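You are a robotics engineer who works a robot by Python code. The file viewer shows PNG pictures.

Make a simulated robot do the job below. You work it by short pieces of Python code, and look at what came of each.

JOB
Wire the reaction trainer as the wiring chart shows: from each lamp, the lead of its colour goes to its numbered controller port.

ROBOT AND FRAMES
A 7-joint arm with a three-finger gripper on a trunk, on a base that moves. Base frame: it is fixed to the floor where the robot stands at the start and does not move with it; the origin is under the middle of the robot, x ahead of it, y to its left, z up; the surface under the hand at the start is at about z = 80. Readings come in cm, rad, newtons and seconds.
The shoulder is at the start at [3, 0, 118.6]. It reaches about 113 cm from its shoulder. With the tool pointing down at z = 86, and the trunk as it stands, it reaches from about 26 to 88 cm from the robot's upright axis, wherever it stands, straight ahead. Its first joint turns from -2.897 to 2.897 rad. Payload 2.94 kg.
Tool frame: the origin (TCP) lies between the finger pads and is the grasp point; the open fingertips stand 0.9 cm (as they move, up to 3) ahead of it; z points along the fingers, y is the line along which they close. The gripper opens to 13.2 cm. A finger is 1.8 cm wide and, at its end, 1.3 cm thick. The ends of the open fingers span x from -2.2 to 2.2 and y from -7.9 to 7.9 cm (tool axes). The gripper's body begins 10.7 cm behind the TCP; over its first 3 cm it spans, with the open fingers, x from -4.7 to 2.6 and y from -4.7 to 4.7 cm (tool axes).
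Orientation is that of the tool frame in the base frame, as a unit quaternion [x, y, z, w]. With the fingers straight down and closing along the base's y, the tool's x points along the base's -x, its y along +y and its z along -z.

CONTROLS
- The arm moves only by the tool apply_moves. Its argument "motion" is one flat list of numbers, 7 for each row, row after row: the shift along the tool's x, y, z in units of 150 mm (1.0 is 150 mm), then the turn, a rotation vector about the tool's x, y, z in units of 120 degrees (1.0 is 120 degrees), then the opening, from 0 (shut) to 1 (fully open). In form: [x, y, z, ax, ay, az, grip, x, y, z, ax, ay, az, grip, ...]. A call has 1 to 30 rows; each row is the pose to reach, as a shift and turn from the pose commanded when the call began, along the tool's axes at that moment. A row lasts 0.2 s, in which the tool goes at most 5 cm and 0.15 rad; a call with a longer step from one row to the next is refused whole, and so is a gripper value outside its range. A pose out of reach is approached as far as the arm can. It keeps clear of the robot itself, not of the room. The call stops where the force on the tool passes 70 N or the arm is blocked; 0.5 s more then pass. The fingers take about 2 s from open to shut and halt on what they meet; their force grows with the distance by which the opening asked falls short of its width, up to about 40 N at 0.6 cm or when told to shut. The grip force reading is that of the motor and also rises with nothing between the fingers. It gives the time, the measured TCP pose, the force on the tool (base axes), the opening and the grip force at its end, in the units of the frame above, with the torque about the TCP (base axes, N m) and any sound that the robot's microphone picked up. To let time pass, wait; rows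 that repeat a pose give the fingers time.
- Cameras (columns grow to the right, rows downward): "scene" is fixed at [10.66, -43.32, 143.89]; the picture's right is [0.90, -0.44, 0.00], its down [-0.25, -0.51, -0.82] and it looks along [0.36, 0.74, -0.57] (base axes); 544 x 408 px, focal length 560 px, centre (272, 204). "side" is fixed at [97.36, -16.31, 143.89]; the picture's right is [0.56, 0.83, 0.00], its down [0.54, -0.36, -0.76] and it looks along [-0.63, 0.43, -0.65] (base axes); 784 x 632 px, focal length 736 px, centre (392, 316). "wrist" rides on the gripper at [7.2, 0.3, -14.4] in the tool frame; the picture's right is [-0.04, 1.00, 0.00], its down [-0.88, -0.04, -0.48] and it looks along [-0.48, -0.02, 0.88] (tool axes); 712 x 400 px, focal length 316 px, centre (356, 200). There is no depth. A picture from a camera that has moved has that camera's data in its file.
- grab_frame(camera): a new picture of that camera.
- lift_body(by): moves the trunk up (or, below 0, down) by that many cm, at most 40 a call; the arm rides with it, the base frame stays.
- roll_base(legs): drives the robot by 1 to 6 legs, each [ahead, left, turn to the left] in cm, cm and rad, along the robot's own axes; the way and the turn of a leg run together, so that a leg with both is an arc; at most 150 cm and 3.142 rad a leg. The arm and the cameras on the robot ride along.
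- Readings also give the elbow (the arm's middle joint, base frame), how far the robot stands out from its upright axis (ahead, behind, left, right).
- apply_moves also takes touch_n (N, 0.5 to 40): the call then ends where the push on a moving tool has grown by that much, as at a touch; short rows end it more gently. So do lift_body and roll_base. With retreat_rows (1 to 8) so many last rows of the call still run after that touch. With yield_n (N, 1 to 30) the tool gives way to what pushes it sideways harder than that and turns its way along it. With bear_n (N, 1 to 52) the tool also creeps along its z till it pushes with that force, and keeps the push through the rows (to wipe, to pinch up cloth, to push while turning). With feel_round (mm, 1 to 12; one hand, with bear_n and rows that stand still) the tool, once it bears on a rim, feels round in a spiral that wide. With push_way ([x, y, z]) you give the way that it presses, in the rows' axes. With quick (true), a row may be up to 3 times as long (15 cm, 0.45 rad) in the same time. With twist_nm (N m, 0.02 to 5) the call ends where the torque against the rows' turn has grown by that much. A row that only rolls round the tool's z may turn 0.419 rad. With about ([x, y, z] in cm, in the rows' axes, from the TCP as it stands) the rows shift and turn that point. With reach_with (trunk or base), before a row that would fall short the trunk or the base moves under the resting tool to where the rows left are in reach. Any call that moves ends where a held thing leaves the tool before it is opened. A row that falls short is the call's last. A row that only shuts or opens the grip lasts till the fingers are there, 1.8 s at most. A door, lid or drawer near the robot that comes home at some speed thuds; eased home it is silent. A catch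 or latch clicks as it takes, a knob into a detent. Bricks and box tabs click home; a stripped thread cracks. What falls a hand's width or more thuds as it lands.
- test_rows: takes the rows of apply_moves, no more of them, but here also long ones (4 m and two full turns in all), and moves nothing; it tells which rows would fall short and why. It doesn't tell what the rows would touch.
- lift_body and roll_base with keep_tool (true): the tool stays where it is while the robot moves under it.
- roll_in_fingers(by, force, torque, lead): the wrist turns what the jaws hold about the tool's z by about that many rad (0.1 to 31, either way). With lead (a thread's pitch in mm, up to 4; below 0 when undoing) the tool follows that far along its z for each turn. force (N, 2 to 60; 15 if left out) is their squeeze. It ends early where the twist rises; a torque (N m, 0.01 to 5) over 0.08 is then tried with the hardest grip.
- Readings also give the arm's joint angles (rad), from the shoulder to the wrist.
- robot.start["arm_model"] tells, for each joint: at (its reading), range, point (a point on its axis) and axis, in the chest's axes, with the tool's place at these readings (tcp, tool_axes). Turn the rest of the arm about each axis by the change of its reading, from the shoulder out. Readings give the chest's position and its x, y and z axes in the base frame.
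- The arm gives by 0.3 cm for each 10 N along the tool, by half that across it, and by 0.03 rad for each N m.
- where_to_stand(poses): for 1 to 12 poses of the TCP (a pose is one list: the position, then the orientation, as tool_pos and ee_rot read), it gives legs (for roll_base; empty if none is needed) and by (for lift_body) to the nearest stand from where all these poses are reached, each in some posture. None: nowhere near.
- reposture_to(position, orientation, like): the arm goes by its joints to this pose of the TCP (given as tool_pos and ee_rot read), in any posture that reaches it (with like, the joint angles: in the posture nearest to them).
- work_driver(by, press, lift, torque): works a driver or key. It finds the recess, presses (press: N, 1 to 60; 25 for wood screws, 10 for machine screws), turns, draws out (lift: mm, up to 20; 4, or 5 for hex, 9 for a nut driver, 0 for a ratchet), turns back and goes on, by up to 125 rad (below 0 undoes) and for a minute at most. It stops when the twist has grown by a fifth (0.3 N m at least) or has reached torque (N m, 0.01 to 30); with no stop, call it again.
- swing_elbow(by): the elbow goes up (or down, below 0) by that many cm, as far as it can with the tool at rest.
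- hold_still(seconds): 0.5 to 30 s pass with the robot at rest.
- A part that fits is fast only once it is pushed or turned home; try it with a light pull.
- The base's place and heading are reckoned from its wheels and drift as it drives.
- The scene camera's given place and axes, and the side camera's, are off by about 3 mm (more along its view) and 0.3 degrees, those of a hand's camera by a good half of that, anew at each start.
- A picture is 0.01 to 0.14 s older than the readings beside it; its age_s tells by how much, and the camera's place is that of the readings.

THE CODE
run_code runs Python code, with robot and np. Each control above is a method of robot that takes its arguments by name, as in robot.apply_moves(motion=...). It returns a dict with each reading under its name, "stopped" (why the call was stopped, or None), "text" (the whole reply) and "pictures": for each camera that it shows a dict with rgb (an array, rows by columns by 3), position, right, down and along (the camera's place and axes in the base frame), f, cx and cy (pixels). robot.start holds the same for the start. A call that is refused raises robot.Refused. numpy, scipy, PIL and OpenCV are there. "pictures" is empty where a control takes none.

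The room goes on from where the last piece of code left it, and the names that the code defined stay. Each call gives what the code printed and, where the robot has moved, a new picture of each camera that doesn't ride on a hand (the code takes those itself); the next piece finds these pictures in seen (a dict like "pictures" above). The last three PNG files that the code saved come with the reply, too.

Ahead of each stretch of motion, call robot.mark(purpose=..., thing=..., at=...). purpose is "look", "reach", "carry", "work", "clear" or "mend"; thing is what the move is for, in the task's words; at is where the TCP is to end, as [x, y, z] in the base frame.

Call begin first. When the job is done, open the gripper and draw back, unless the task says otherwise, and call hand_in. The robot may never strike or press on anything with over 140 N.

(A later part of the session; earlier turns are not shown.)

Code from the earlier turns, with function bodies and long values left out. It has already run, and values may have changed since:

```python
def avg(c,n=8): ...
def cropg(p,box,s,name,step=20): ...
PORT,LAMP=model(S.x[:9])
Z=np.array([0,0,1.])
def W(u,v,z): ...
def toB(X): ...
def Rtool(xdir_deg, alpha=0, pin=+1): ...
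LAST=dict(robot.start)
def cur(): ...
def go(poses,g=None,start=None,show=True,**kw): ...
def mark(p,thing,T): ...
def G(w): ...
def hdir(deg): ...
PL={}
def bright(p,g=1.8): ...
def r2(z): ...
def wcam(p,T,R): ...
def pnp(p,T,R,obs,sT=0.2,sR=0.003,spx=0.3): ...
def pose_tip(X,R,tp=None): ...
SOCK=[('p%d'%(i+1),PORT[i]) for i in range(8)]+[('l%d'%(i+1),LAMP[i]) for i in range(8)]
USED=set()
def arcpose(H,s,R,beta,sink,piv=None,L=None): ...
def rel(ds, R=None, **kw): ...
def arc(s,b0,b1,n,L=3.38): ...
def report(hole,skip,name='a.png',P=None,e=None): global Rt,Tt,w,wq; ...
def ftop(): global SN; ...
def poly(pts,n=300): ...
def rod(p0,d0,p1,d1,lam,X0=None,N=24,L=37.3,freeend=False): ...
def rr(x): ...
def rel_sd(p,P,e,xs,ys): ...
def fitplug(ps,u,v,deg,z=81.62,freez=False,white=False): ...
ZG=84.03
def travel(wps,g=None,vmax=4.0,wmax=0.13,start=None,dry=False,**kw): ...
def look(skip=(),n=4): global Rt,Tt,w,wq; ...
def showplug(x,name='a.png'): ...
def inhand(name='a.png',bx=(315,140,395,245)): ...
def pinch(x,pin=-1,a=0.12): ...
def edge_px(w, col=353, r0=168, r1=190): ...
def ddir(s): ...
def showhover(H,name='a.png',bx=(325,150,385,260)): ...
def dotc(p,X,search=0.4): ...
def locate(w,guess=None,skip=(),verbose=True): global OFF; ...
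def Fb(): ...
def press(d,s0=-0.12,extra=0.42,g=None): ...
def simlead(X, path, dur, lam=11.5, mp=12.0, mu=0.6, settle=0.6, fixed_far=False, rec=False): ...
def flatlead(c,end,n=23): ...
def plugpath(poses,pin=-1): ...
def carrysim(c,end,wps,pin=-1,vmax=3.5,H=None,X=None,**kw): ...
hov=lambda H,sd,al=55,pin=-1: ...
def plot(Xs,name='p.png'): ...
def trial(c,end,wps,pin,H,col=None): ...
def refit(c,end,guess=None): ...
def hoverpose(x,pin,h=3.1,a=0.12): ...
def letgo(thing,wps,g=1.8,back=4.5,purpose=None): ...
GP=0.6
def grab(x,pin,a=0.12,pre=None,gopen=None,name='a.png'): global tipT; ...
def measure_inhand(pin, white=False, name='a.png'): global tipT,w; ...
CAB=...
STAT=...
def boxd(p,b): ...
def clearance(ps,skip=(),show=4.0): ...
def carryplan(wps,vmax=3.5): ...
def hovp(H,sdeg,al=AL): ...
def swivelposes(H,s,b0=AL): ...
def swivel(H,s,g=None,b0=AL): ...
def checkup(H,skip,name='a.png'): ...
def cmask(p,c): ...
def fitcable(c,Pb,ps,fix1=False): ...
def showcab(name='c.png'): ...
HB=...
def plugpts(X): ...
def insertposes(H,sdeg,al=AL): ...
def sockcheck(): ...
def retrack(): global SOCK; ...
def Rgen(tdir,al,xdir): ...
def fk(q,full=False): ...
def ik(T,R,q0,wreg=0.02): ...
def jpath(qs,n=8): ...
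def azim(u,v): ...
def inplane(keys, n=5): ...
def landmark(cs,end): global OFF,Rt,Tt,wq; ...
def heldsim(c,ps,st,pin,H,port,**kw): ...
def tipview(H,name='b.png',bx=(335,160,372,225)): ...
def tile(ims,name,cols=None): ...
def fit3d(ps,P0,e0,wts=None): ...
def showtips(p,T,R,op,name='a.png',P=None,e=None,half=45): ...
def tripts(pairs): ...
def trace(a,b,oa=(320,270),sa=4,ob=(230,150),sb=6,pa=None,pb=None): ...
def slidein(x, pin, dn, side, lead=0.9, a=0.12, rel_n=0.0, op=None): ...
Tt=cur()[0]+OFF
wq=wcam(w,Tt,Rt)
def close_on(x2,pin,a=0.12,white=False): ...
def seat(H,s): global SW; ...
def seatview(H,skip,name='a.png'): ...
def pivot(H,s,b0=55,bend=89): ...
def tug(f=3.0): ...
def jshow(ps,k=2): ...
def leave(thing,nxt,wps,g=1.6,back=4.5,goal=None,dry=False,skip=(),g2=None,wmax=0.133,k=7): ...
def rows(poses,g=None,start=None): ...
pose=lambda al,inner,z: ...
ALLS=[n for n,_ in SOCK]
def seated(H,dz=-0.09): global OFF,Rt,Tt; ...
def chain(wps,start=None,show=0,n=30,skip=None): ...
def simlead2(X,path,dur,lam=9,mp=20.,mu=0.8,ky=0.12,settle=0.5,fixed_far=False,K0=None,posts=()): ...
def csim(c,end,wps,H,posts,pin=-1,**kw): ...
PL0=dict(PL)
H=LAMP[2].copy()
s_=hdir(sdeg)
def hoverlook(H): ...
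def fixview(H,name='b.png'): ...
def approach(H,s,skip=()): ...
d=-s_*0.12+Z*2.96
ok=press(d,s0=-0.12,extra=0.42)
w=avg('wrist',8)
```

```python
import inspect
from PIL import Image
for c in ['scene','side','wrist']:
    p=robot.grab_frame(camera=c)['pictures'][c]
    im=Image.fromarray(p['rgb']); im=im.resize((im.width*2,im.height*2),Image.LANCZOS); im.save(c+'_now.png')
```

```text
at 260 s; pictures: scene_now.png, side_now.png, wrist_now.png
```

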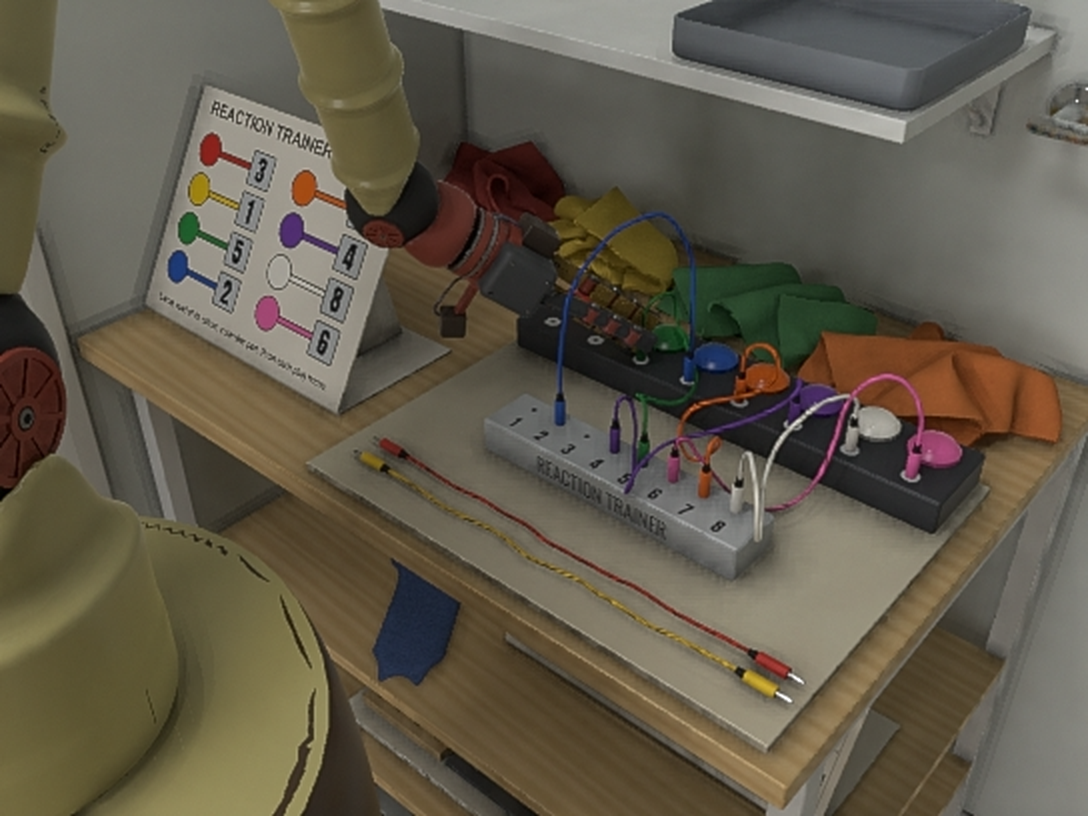

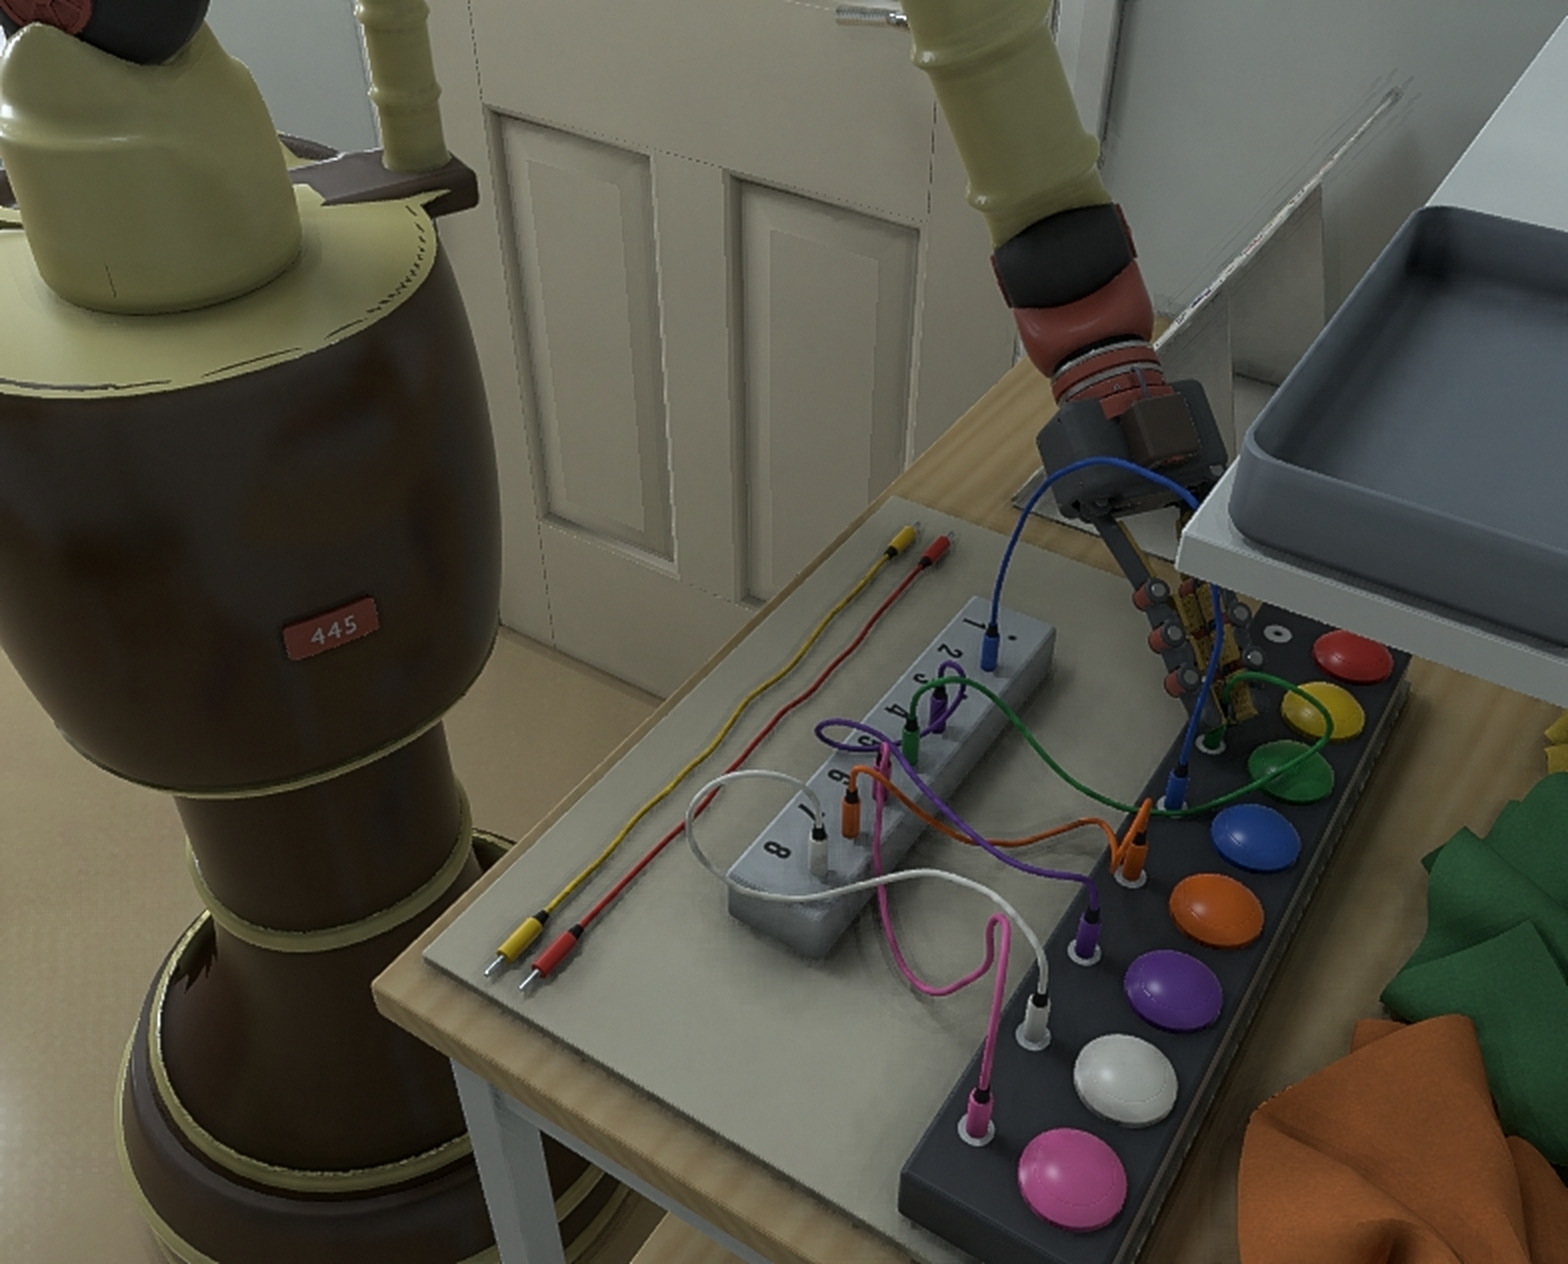

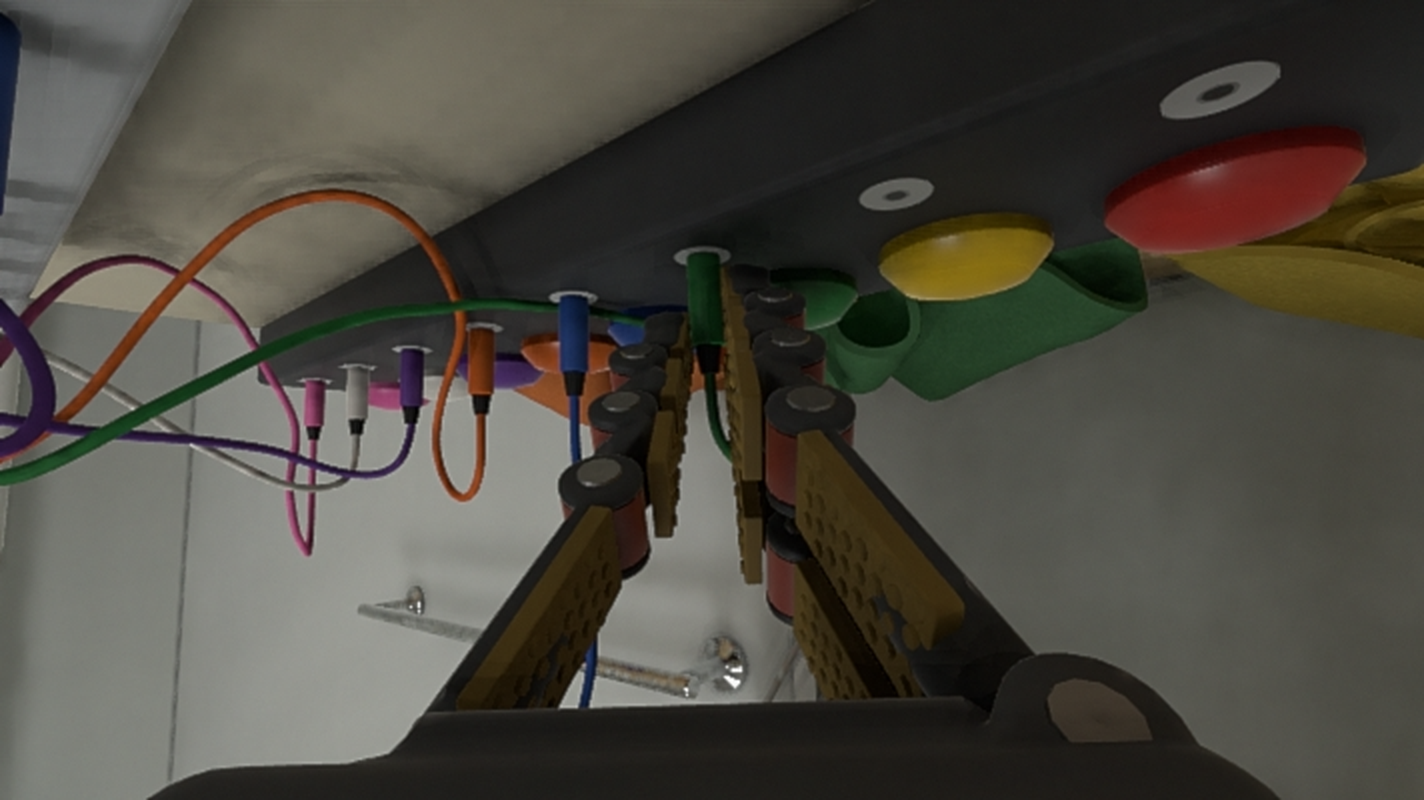

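```python
print(HB)
for c in('yellow','red'):
    for e in 'LR': print(c,e,refit(c,e))
x=PL['yellow','L'];hp=hoverpose(x,-1)
wps=[(W(6,16,95),Rgen(140,42,165)),(W(-2,18,97),Rgen(135,24,205)),(W(-10,18.4,93),Rgen(130,7,252)),hp]
ps=leave("green lead's plug","yellow lead's left plug",wps,g=1.5,dry=True,skip=('l3',));jshow(ps,2)
```

```text
{'fing': (-2.2, 2.2, 0, 1.8, 0.5, 2.9), 'fing2': (-2.2, 2.2, 0, 2.42, -5.2, 0.5), 'thumb': (-0.9, 0.9, -1.8, 0, 0.5, 2.9), 'thumb2': (-0.95, 0.95, -2.42, 0, -5.2, 0.5), 'pf1': (-2.2, 2.2, 0, 3.2, -8, -5.2), 'pf2': (-2.2, 2.2, 0, 4.2, -10.7, -8), 'pt1': (-0.95, 0.95, -3.2, 0, -8, -5.2), 'pt2': (-0.95, 0.95, -4.2, 0, -10.7, -8), 'body': (-4.7, 2.6, -4.7, 4.7, -17, -10.7), 'cam': (2.6, 9, -1.2, 1.8, -18, -13), 'wrist': (-3.8, 3.8, -3.8, 3.8, -24, -17)}
yellow L [-12.586  18.459  91.508  81.62 ]
yellow L [-12.586  18.459  91.508  81.62 ]
yellow R [-12.201 -20.003 -88.399  81.62 ]
yellow R [-12.201 -20.003 -88.399  81.62 ]
red L [-10.032  18.727  90.724  81.62 ]
red L [-10.032  18.727  90.724  81.62 ]
red R [-10.036 -19.715 -90.003  81.62 ]
red R [-10.036 -19.715 -90.003  81.62 ]
{}
25 every row is in reach
[12.3  9.8 88.7] [-0.88  0.54  0.8   1.36 -1.66  0.84  2.6 ]
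[12.3  9.8 88.7] [-0.88  0.54  0.8   1.36 -1.66  0.84  2.6 ]
[ 9.7 11.8 91. ] [-0.93  0.48  0.8   1.42 -1.6   0.86  2.59]
[ 7.5 14.6 93.7] [-0.97  0.43  0.69  1.52 -1.43  0.78  2.24]
[ 5.6 16.2 95.2] [-0.97  0.42  0.57  1.6  -1.23  0.73  1.84]
[ 2.9 17.  96.1] [-0.97  0.39  0.5   1.69 -1.1   0.65  1.49]
[ 0.1 17.6 96.8] [-0.97  0.38  0.42  1.77 -0.91  0.62  1.09]
[-2.5 18.1 97. ] [-0.96  0.38  0.35  1.83 -0.73  0.6   0.69]
[-5.  18.3 96.4] [-0.95  0.36  0.32  1.91 -0.62  0.53  0.35]
[-7.5 18.4 95.1] [-0.93  0.37  0.3   1.96 -0.47  0.47 -0.04]
[-9.7 18.4 93.2] [-0.91  0.4   0.28  2.   -0.3   0.45 -0.45]
[-11.7  18.4  89.7] [-0.88  0.45  0.29  2.02 -0.12  0.37 -0.89]
[-12.6  18.3  87.1] [-0.86  0.49  0.31  2.01  0.    0.32 -1.14]
at 260 s; pictures: scene, side
```

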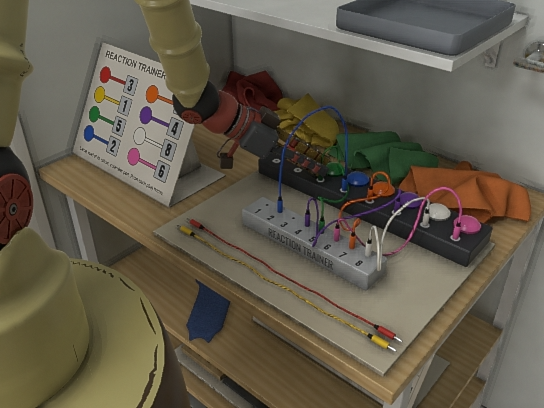

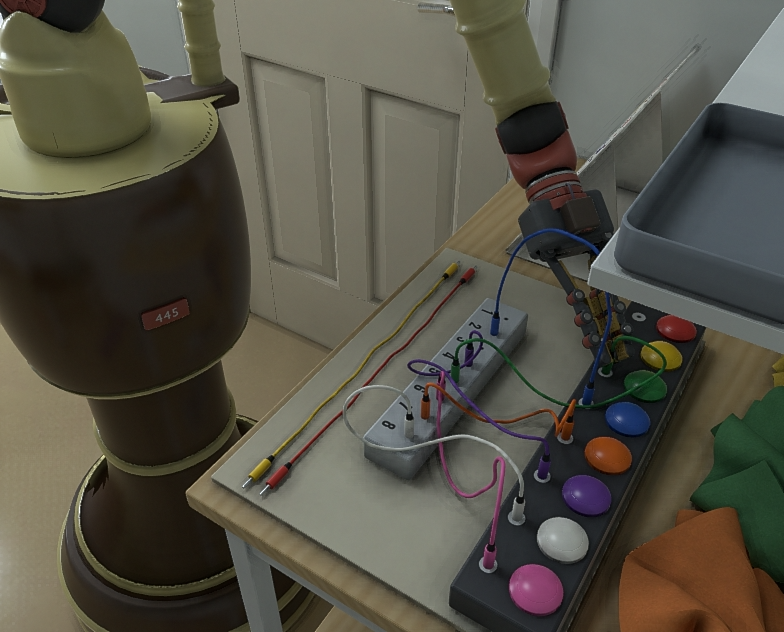

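```python
print(list(CAB.keys()), CAB['blue'][::max(1,len(CAB['blue'])//10)].round(1) if 'blue' in CAB else None)
clearance(ps[6:],('l3',),show=10)
```

```text
['white', 'pink', 'blue', 'purple', 'orange', 'green'] [[ -0.1   7.9  88.4]
 [  0.1   8.   92.1]
 [  0.7   8.1  95.8]
 [  2.1   7.8  99.3]
 [  4.6   6.8 101.9]
 [  8.    5.6 103.1]
 [ 11.3   4.9 101.8]
 [ 12.9   3.9  98.5]
 [ 13.6   3.7  94.9]
 [ 13.5   3.3  91.1]]
{'blue': (6.3, 'pt1', 0.0), 'green': (5.4, 'fing', 0.0), 'chart': (4.3, 'body', 2.0), 'panel': (6.0, 'fing', 0.0), 'p2': (8.8, 'thumb2', 0.0)}
at 260 s; pictures: none, as the robot has not moved
```

```python
ps=leave("green lead's plug","yellow lead's left plug",wps,g=1.5,skip=('l3',))
ALLS=tuple(n for n,_ in SOCK)
OFF=W(0.15,-0.3,0.3)-W(0,0,0)
look();print(toB(Tt)-toB(cur()[0]))
Image.fromarray(w['rgb']).resize((1424,800),Image.LANCZOS).save('w.png')
```

```text
{}
25 every row is in reach
t 267.9 TCP(b) [-12.382  18.723  86.68 ] F(b) [-0.79   0.442  1.1  ] M [0.03, -0.01, 0.02] open 1.49 gf 0.1 q [-0.876, 0.492, 0.328, 1.997, -0.031, 0.321, -1.084] stop None
    joints allow a turn about the tool's z of: [4.014, -1.92]
loc ['p1'] dx [-0.103  0.041 -0.061  0.     0.     0.   ] res 0.02 TCP [-12.31   18.501  86.919] off(b) [ 0.071 -0.223  0.239]
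[ 0.071 -0.223  0.239]
at 268 s; pictures: scene, side, w.png
```

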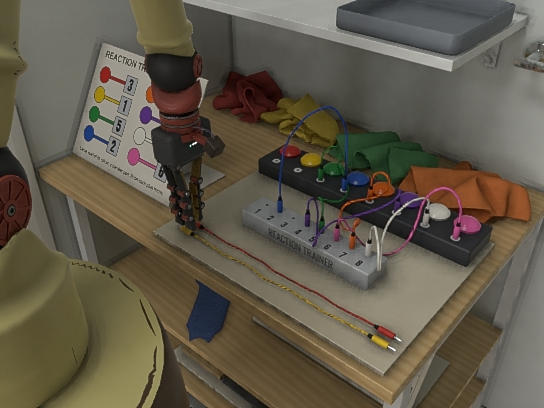

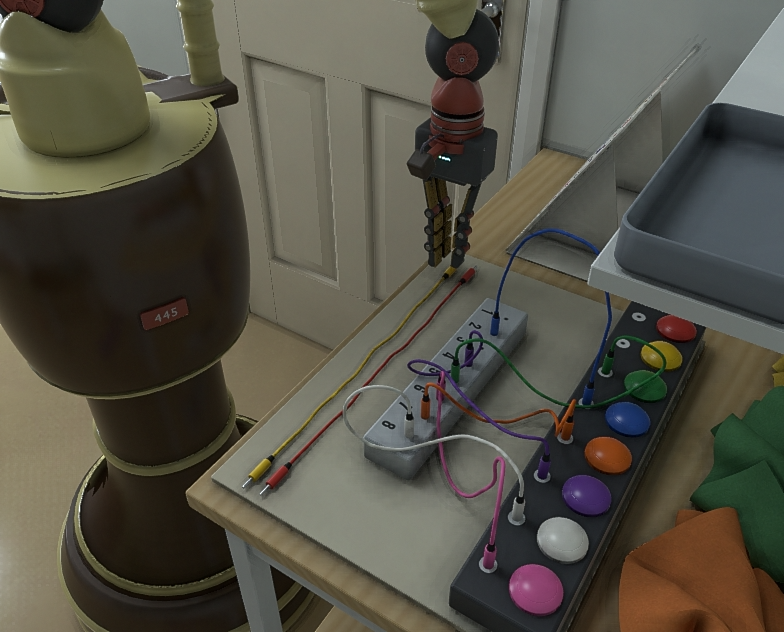

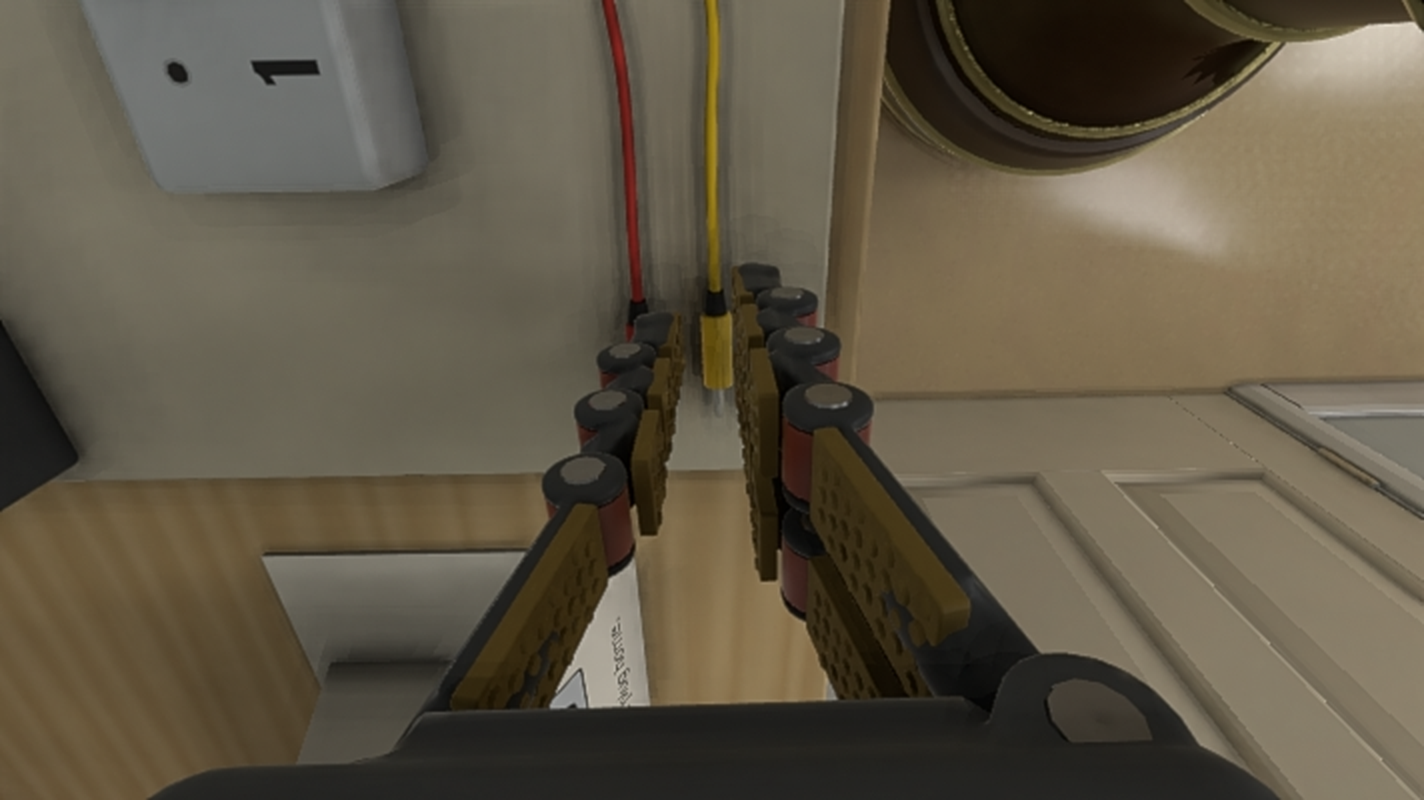

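```python
ftop();retrack();look()
x=fitplug([wq],*PL['yellow','L'][:3]);print(x,PL['yellow','L']);showplug(x)
print([toB(p).round(2) for p in (PORT[0],PORT[1],PORT[2],LAMP[0],LAMP[1])], ZG, GP, LAST['opening'])
```

```text
p 1 shift [-0.11 -0.02] turn deg -0.39 res 0.0
l 2 shift [-0.06  0.02] turn deg -0.16 res 0.005
loc ['p1'] dx [-0.004  0.003 -0.002  0.     0.     0.   ] res 0.0 TCP [-12.313  18.505  86.918] off(b) [ 0.069 -0.218  0.238]
[-12.555  18.471  90.11   81.62 ] [-12.586  18.459  91.508  81.62 ]
[array([-0.03, 11.13, 84.71]), array([-0.05,  7.94, 84.71]), array([-0.07,  4.76, 84.71]), array([13.55, 20.49, 84.7 ]), array([13.53, 14.71, 84.7 ])] 84.03 0.6 1.49
at 268 s; pictures: a.png
```

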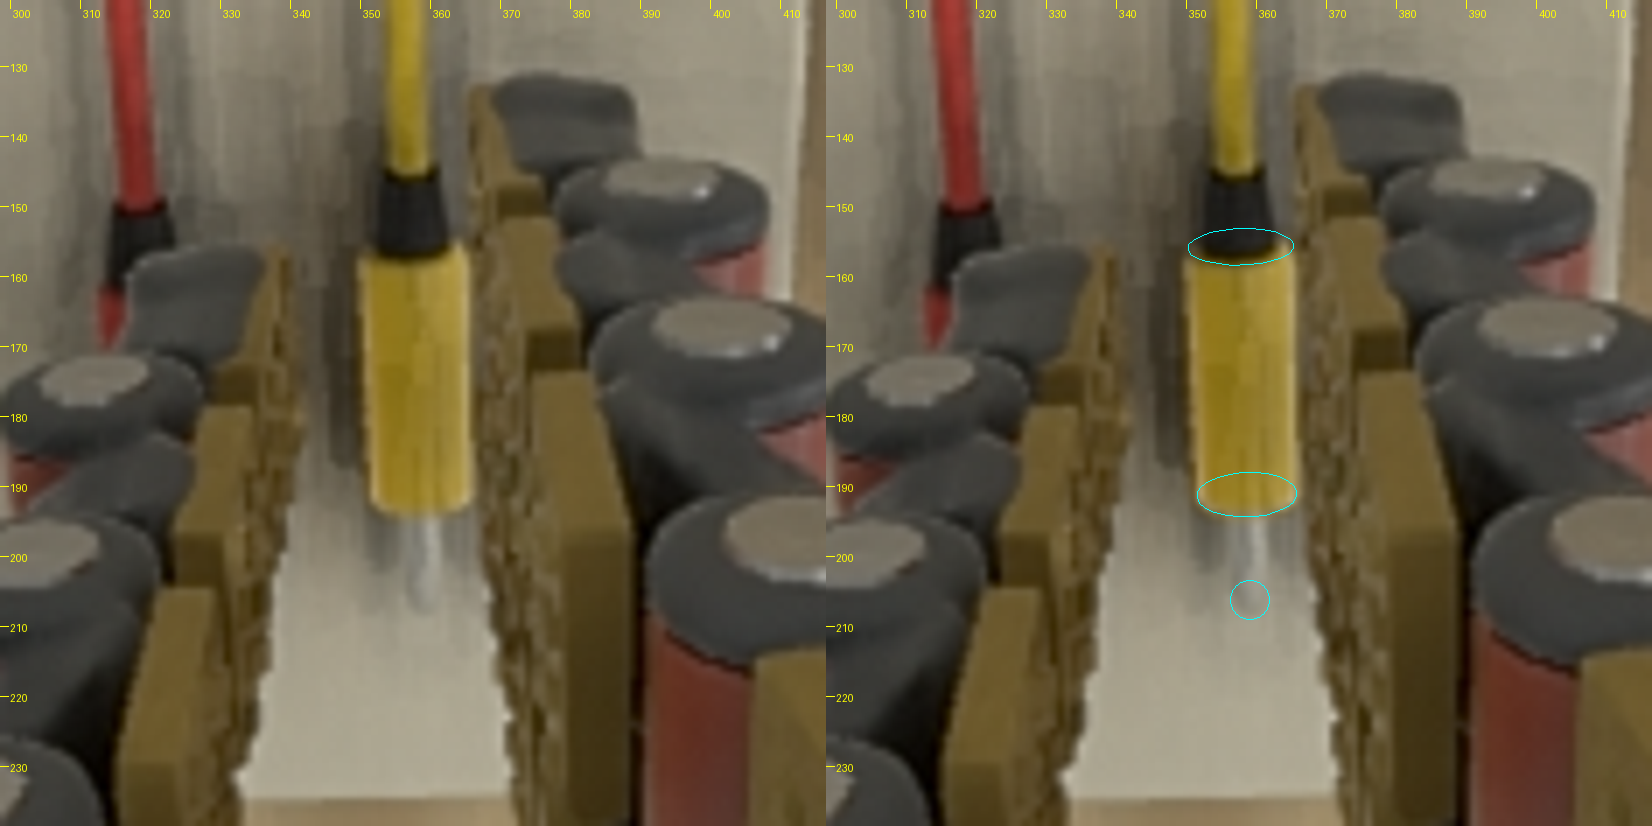

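```python
PL['yellow','L']=x.copy();xg=x.copy();xg[0]-=0.09;xg[2]=90.4
mark('reach',"yellow lead's left plug",W(xg[0],xg[1],ZG))
r=grab(xg,-1,a=0.14);measure_inhand(-1)
```

```text
t 270.5 TCP(b) [-12.819  18.485  83.78 ] F(b) [-0.374 -1.145  2.7  ] M [0.0, -0.04, -0.03] open 1.0 gf 24.6 q [-0.862, 0.538, 0.356, 1.977, 0.037, 0.267, -1.154] stop None
    joints allow a turn about the tool's z of: [4.014, -1.745]
a 0.23247898946553397 tipT [-4.032 -0.06   2.4  ]
at 271 s; pictures: scene, side, a.png
```

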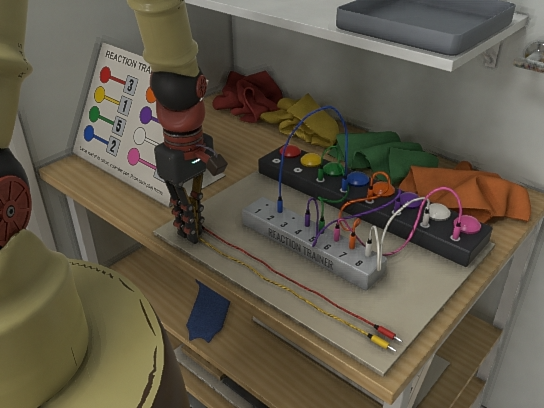

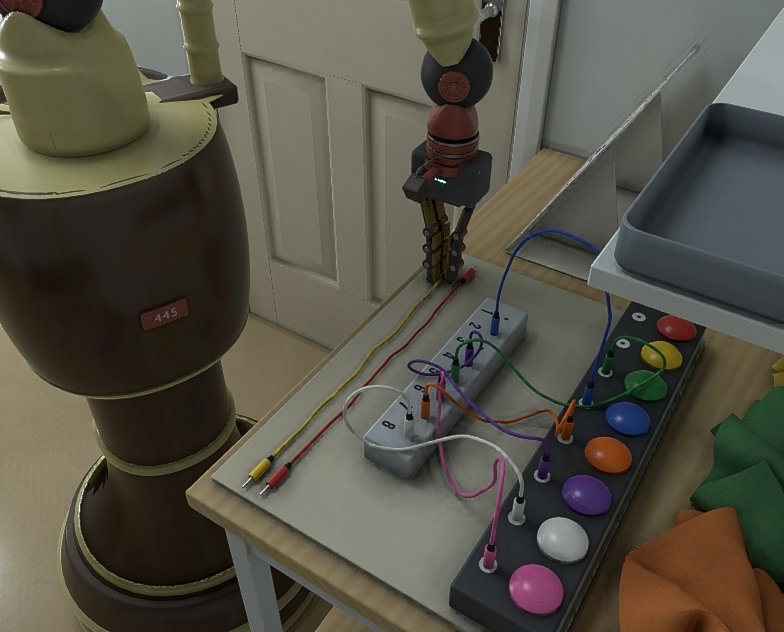

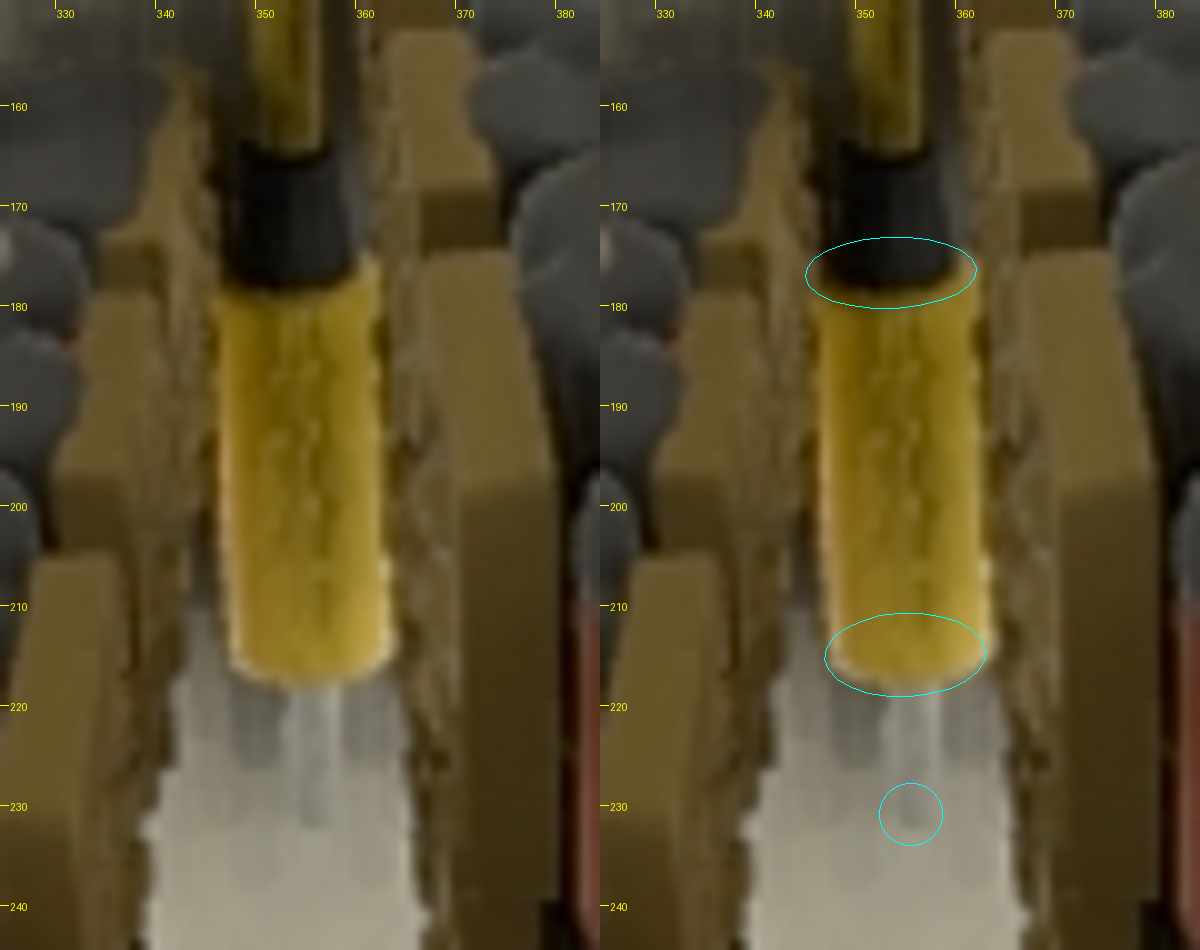

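```python
tipT=np.array([-3.99,-0.055,2.4]);H=PORT[0].copy()
for sd in (150,155,160,165,170,175):
    print(sd,end=' ');ip=insertposes(H,sd);clearance(ip,(),show=3)
```

```text
150 {'blue': (0.2, 'fing2', 0.0), 'panel': (0.4, 'fing', 5.0), 'p2': (0.4, 'fing', 0.0)}
155 {'blue': (0.3, 'fing2', 0.0), 'panel': (0.4, 'fing', 5.0), 'p2': (0.5, 'fing', 0.0)}
160 {'blue': (0.4, 'fing2', 0.0), 'panel': (0.4, 'fing', 5.0), 'p2': (0.6, 'fing', 0.0)}
165 {'blue': (0.5, 'fing2', 0.0), 'panel': (0.4, 'fing', 5.0), 'p2': (0.7, 'fing2', 1.0)}
170 {'blue': (0.5, 'fing2', 0.0), 'panel': (0.4, 'fing', 5.0), 'p2': (0.6, 'fing2', 1.0)}
175 {'blue': (0.6, 'fing2', 0.0), 'panel': (0.4, 'fing', 5.0), 'p2': (0.5, 'fing2', 1.0)}
at 271 s; pictures: none, as the robot has not moved
```

```python
sdeg=165;s_=hdir(sdeg);y_=np.cross(Z,s_);hp=hovp(H,sdeg);hp=(hp[0]+Z*0.6,hp[1]);print(toB(hp[0]))
posts=[(0,7.94,100,0.7),(0,1.6,91,0.7),(0,-1.6,91,.7),(0,-4.8,91,.7),(0,-8,91,.7),(0,-11.1,91,.7)]
A=[(W(-12,18.5,90.5),Rtool(100,14,-1)),(W(-8,17,94.5),Rtool(126,34,-1)),(W(-3.5,13.5,93.5),Rtool(155,51,-1))]
Bp=[(W(-12,18,90.5),Rtool(100,14,-1)),(W(-8.5,15,95.5),Rtool(128,35,-1)),(W(-4.5,12.5,94),Rtool(157,52,-1))]
PL0['yellow','L']=PL['yellow','L'].copy()
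res=[]
for wp,c in((A,'yellow'),(Bp,'orange')):
    for lam in (7,8.5):
        X,K=csim('yellow','L',wp+[hp]+insertposes(H,sdeg)[1:],H,posts,lam=lam,ky=0.3);res.append((X,c));print(c,lam,X[-2].round(1),X[-1].round(1))
    ps,st_=carryplan(wp+[hp]);clearance(ps,(),show=4);print(len(ps))
plot(res)
```

```text
[ 0.674 10.88  90.859]
yellow 7 [-12.  -17.8  81.6] [-12.3 -21.2  81.6]
yellow 8.5 [-11.4 -17.6  81.6] [-12.4 -20.8  81.6]
{'blue': (0.4, 'fing2', 15.0), 'panel': (2.7, 'fing', 15.0), 'p2': (0.9, 'fing', 15.0)}
16
orange 7 [-11.9 -19.   81.6] [-12.3 -22.3  81.6]
orange 8.5 [-11.4 -18.8  81.6] [-12.4 -22.   81.6]
{'blue': (0.4, 'fing2', 15.0), 'panel': (2.7, 'fing', 16.0), 'p2': (0.9, 'fing', 16.0)}
17
at 271 s; pictures: p.png
```

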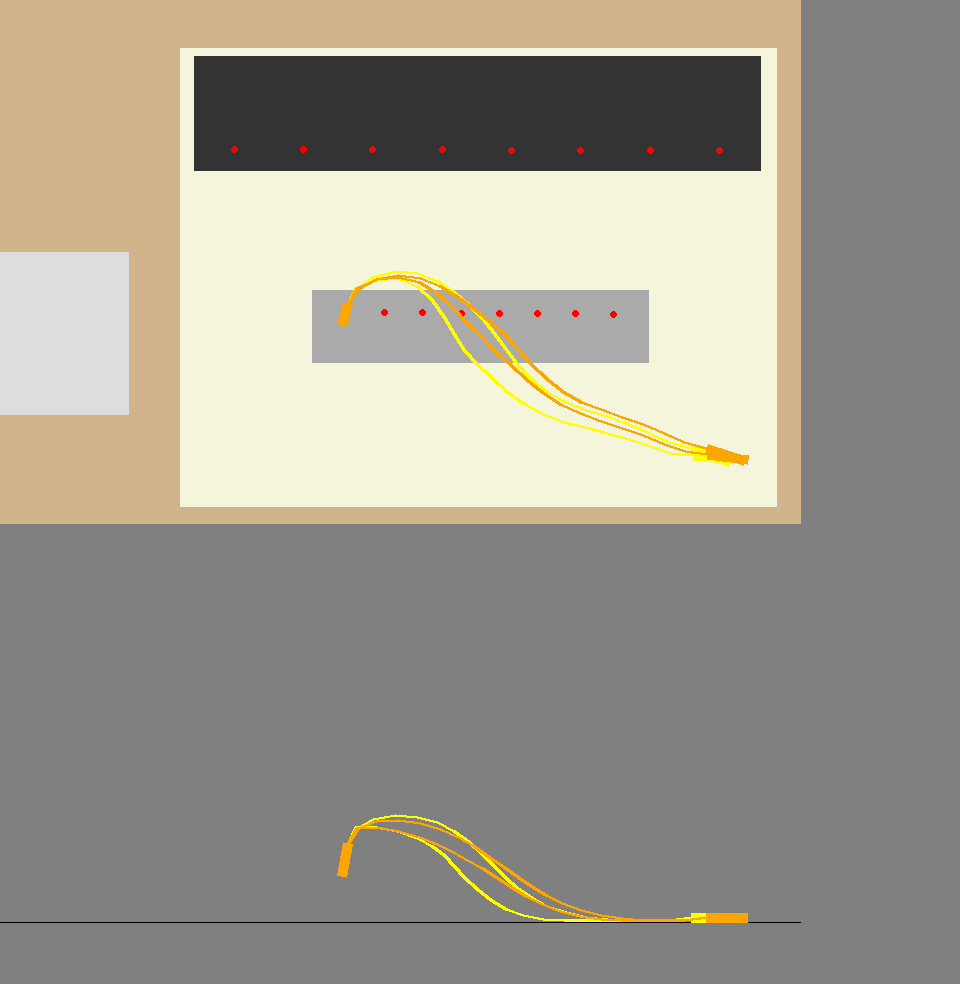

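```python
A=[(W(-12,18.7,90.5),Rtool(100,14,-1)),(W(-8,17.5,94.5),Rtool(126,34,-1)),(W(-3.2,13.7,93.5),Rtool(156,51,-1))]
ps,st_=carryplan(A+[hp]);print(len(ps),robot.test_rows(motion=rows(ps,start=st_))['text'])
mark('carry',"yellow lead's plug to port 1",hp[0]);r=go(ps,start=st_)
hoverlook(H);fixview(H)
```

```text
16 every row is in reach
t 274.5 TCP(b) [ 0.581 11.193 90.64 ] F(b) [-0.606  0.364  0.8  ] M [0.0, 0.14, -0.01] open 1.0 gf 25.0 q [-0.925, 0.389, 0.714, 1.934, -2.3, 0.897, -0.089] stop None
    joints allow a turn about the tool's z of: [3.491, -2.967]
loc ['p1', 'p3', 'l1', 'l2'] dx [-0.14  -0.028 -0.155 -0.001  0.001  0.004] res 0.18 TCP [ 0.509 11.003 90.722] off(b) [-0.072 -0.189  0.082]
tip-hole [-0.26, -0.08, 1.37]
at 275 s; pictures: scene, side, a.png, w.png, b.png
```

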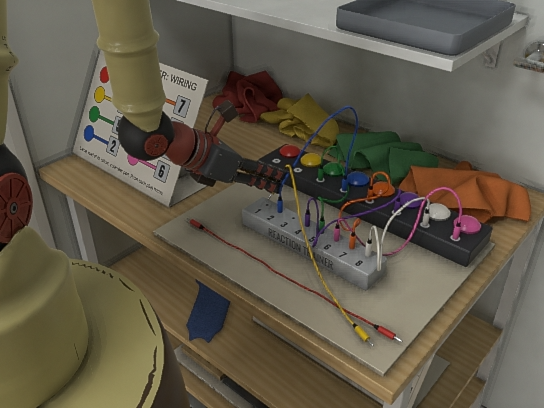

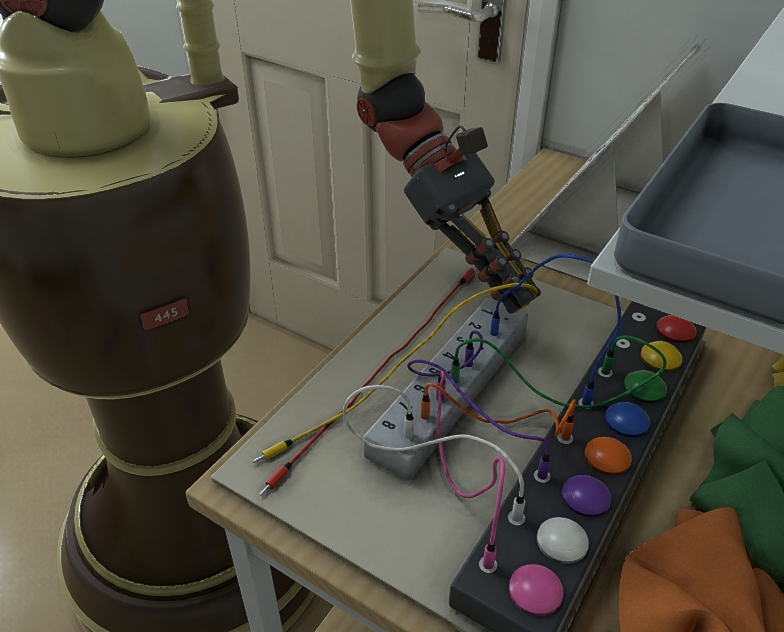

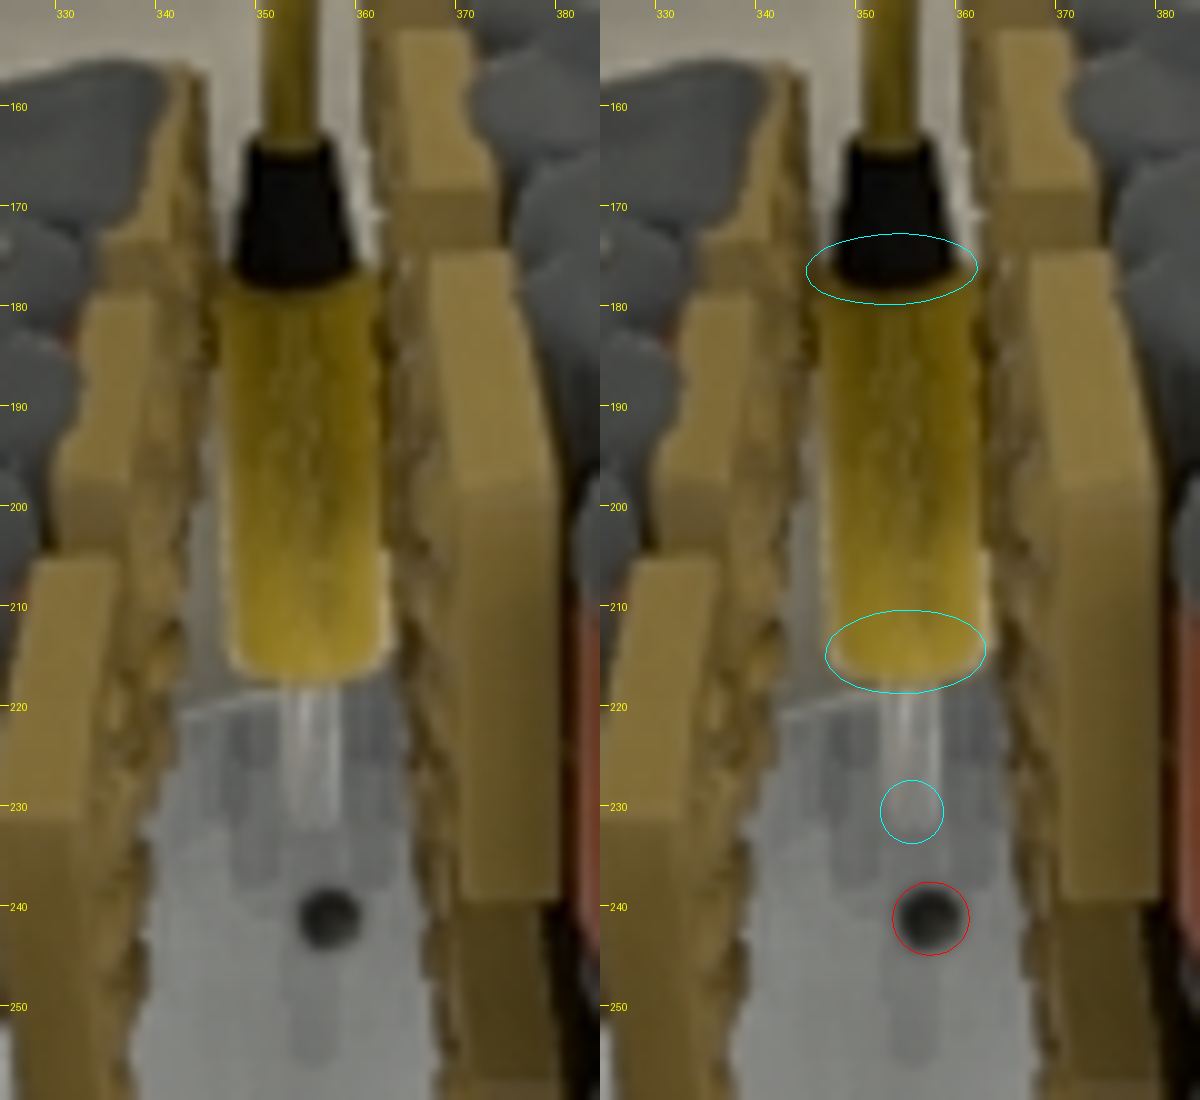

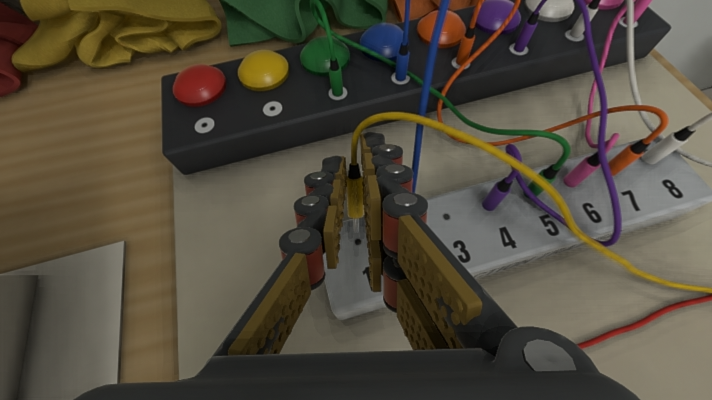

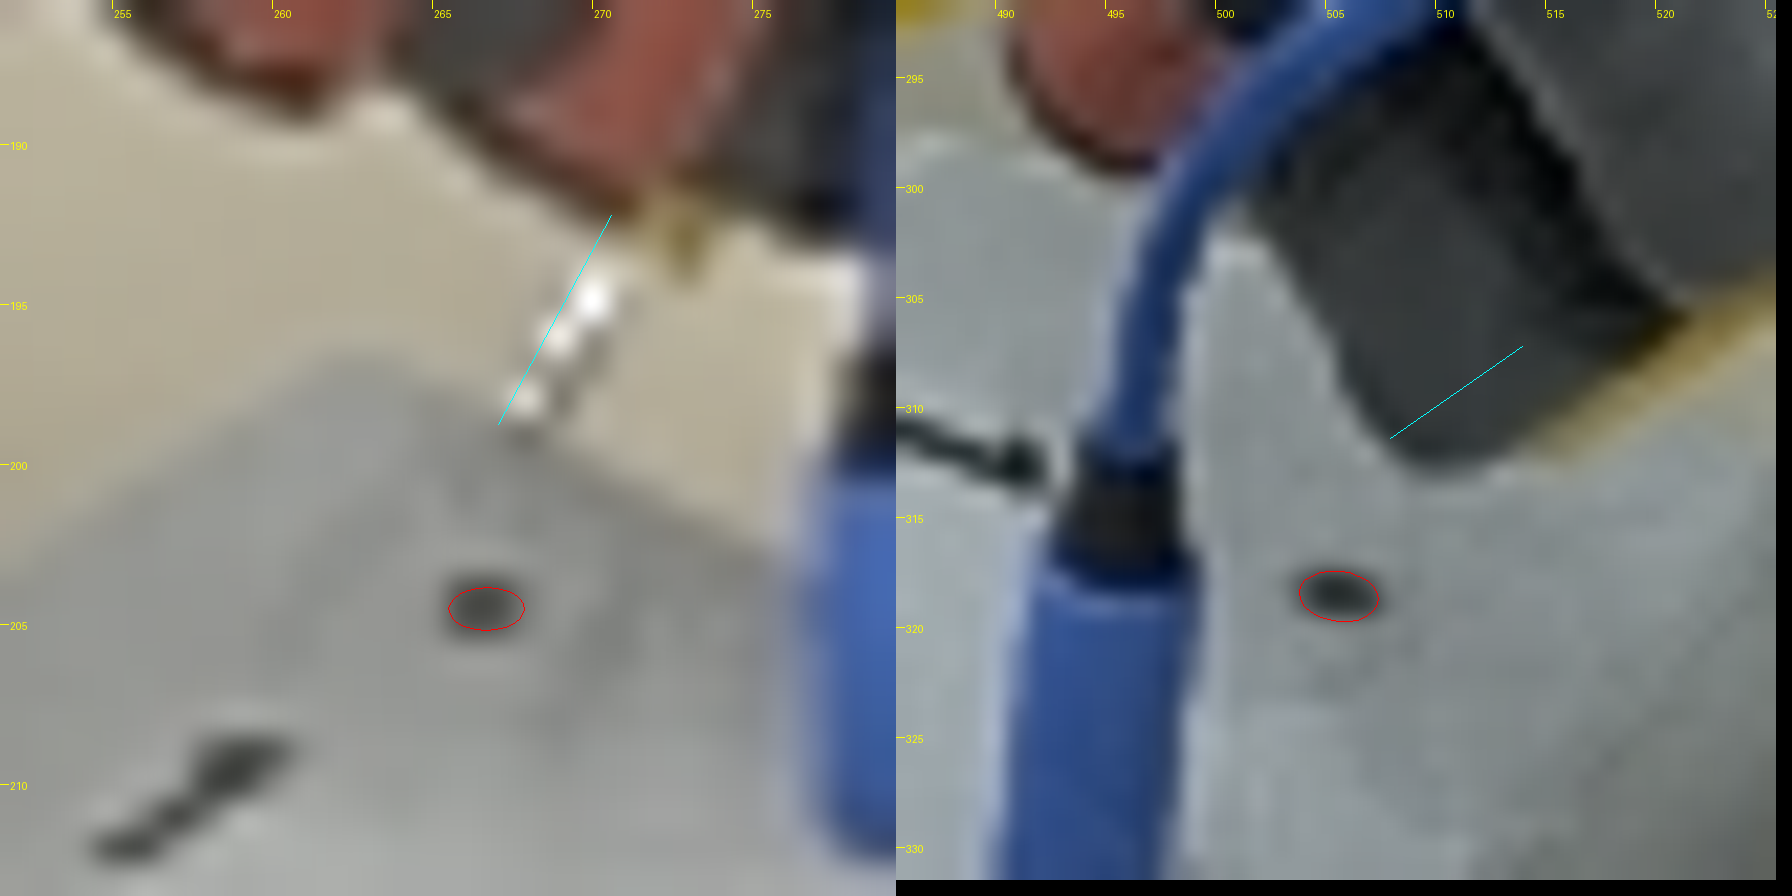

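```python
tipT=np.array([-3.96,-0.055,2.4])
mark('work',"yellow lead's plug into port 1",insertposes(H,sdeg)[-1][0])
r=seat(H-s_*0.04-Z*0.06,s_);seatview(H,['p1']);fixview(H)
```

```text
t 276.6 TCP(b) [ 0.361 11.188 89.42 ] F(b) [ 0.931  0.15  -1.   ] M [0.0, 0.0, 0.05] open 1.0 gf 25.2 q [-0.925, 0.436, 0.695, 1.939, -2.32, 0.925, -0.058] stop stopped in row 5: the force on the tool changed by as much as was asked; the commanded pose now lies on the row's line, as far along as the tool got
    joints allow a turn about the tool's z of: [3.491, -2.967]
    stopped in row 5: the force on the tool changed by as much as was asked; the commanded pose now lies on the row's line, as far along as the tool got
loc ['p3', 'l1', 'l2'] dx [ 0.12  -0.015  0.106 -0.     0.     0.001] res 0.12 TCP [ 0.394 10.938 89.609] off(b) [ 0.033 -0.249  0.189]
tip-hole [-0.21, 0.02, 0.28]
at 277 s; pictures: scene, side, a.png, b.png
```

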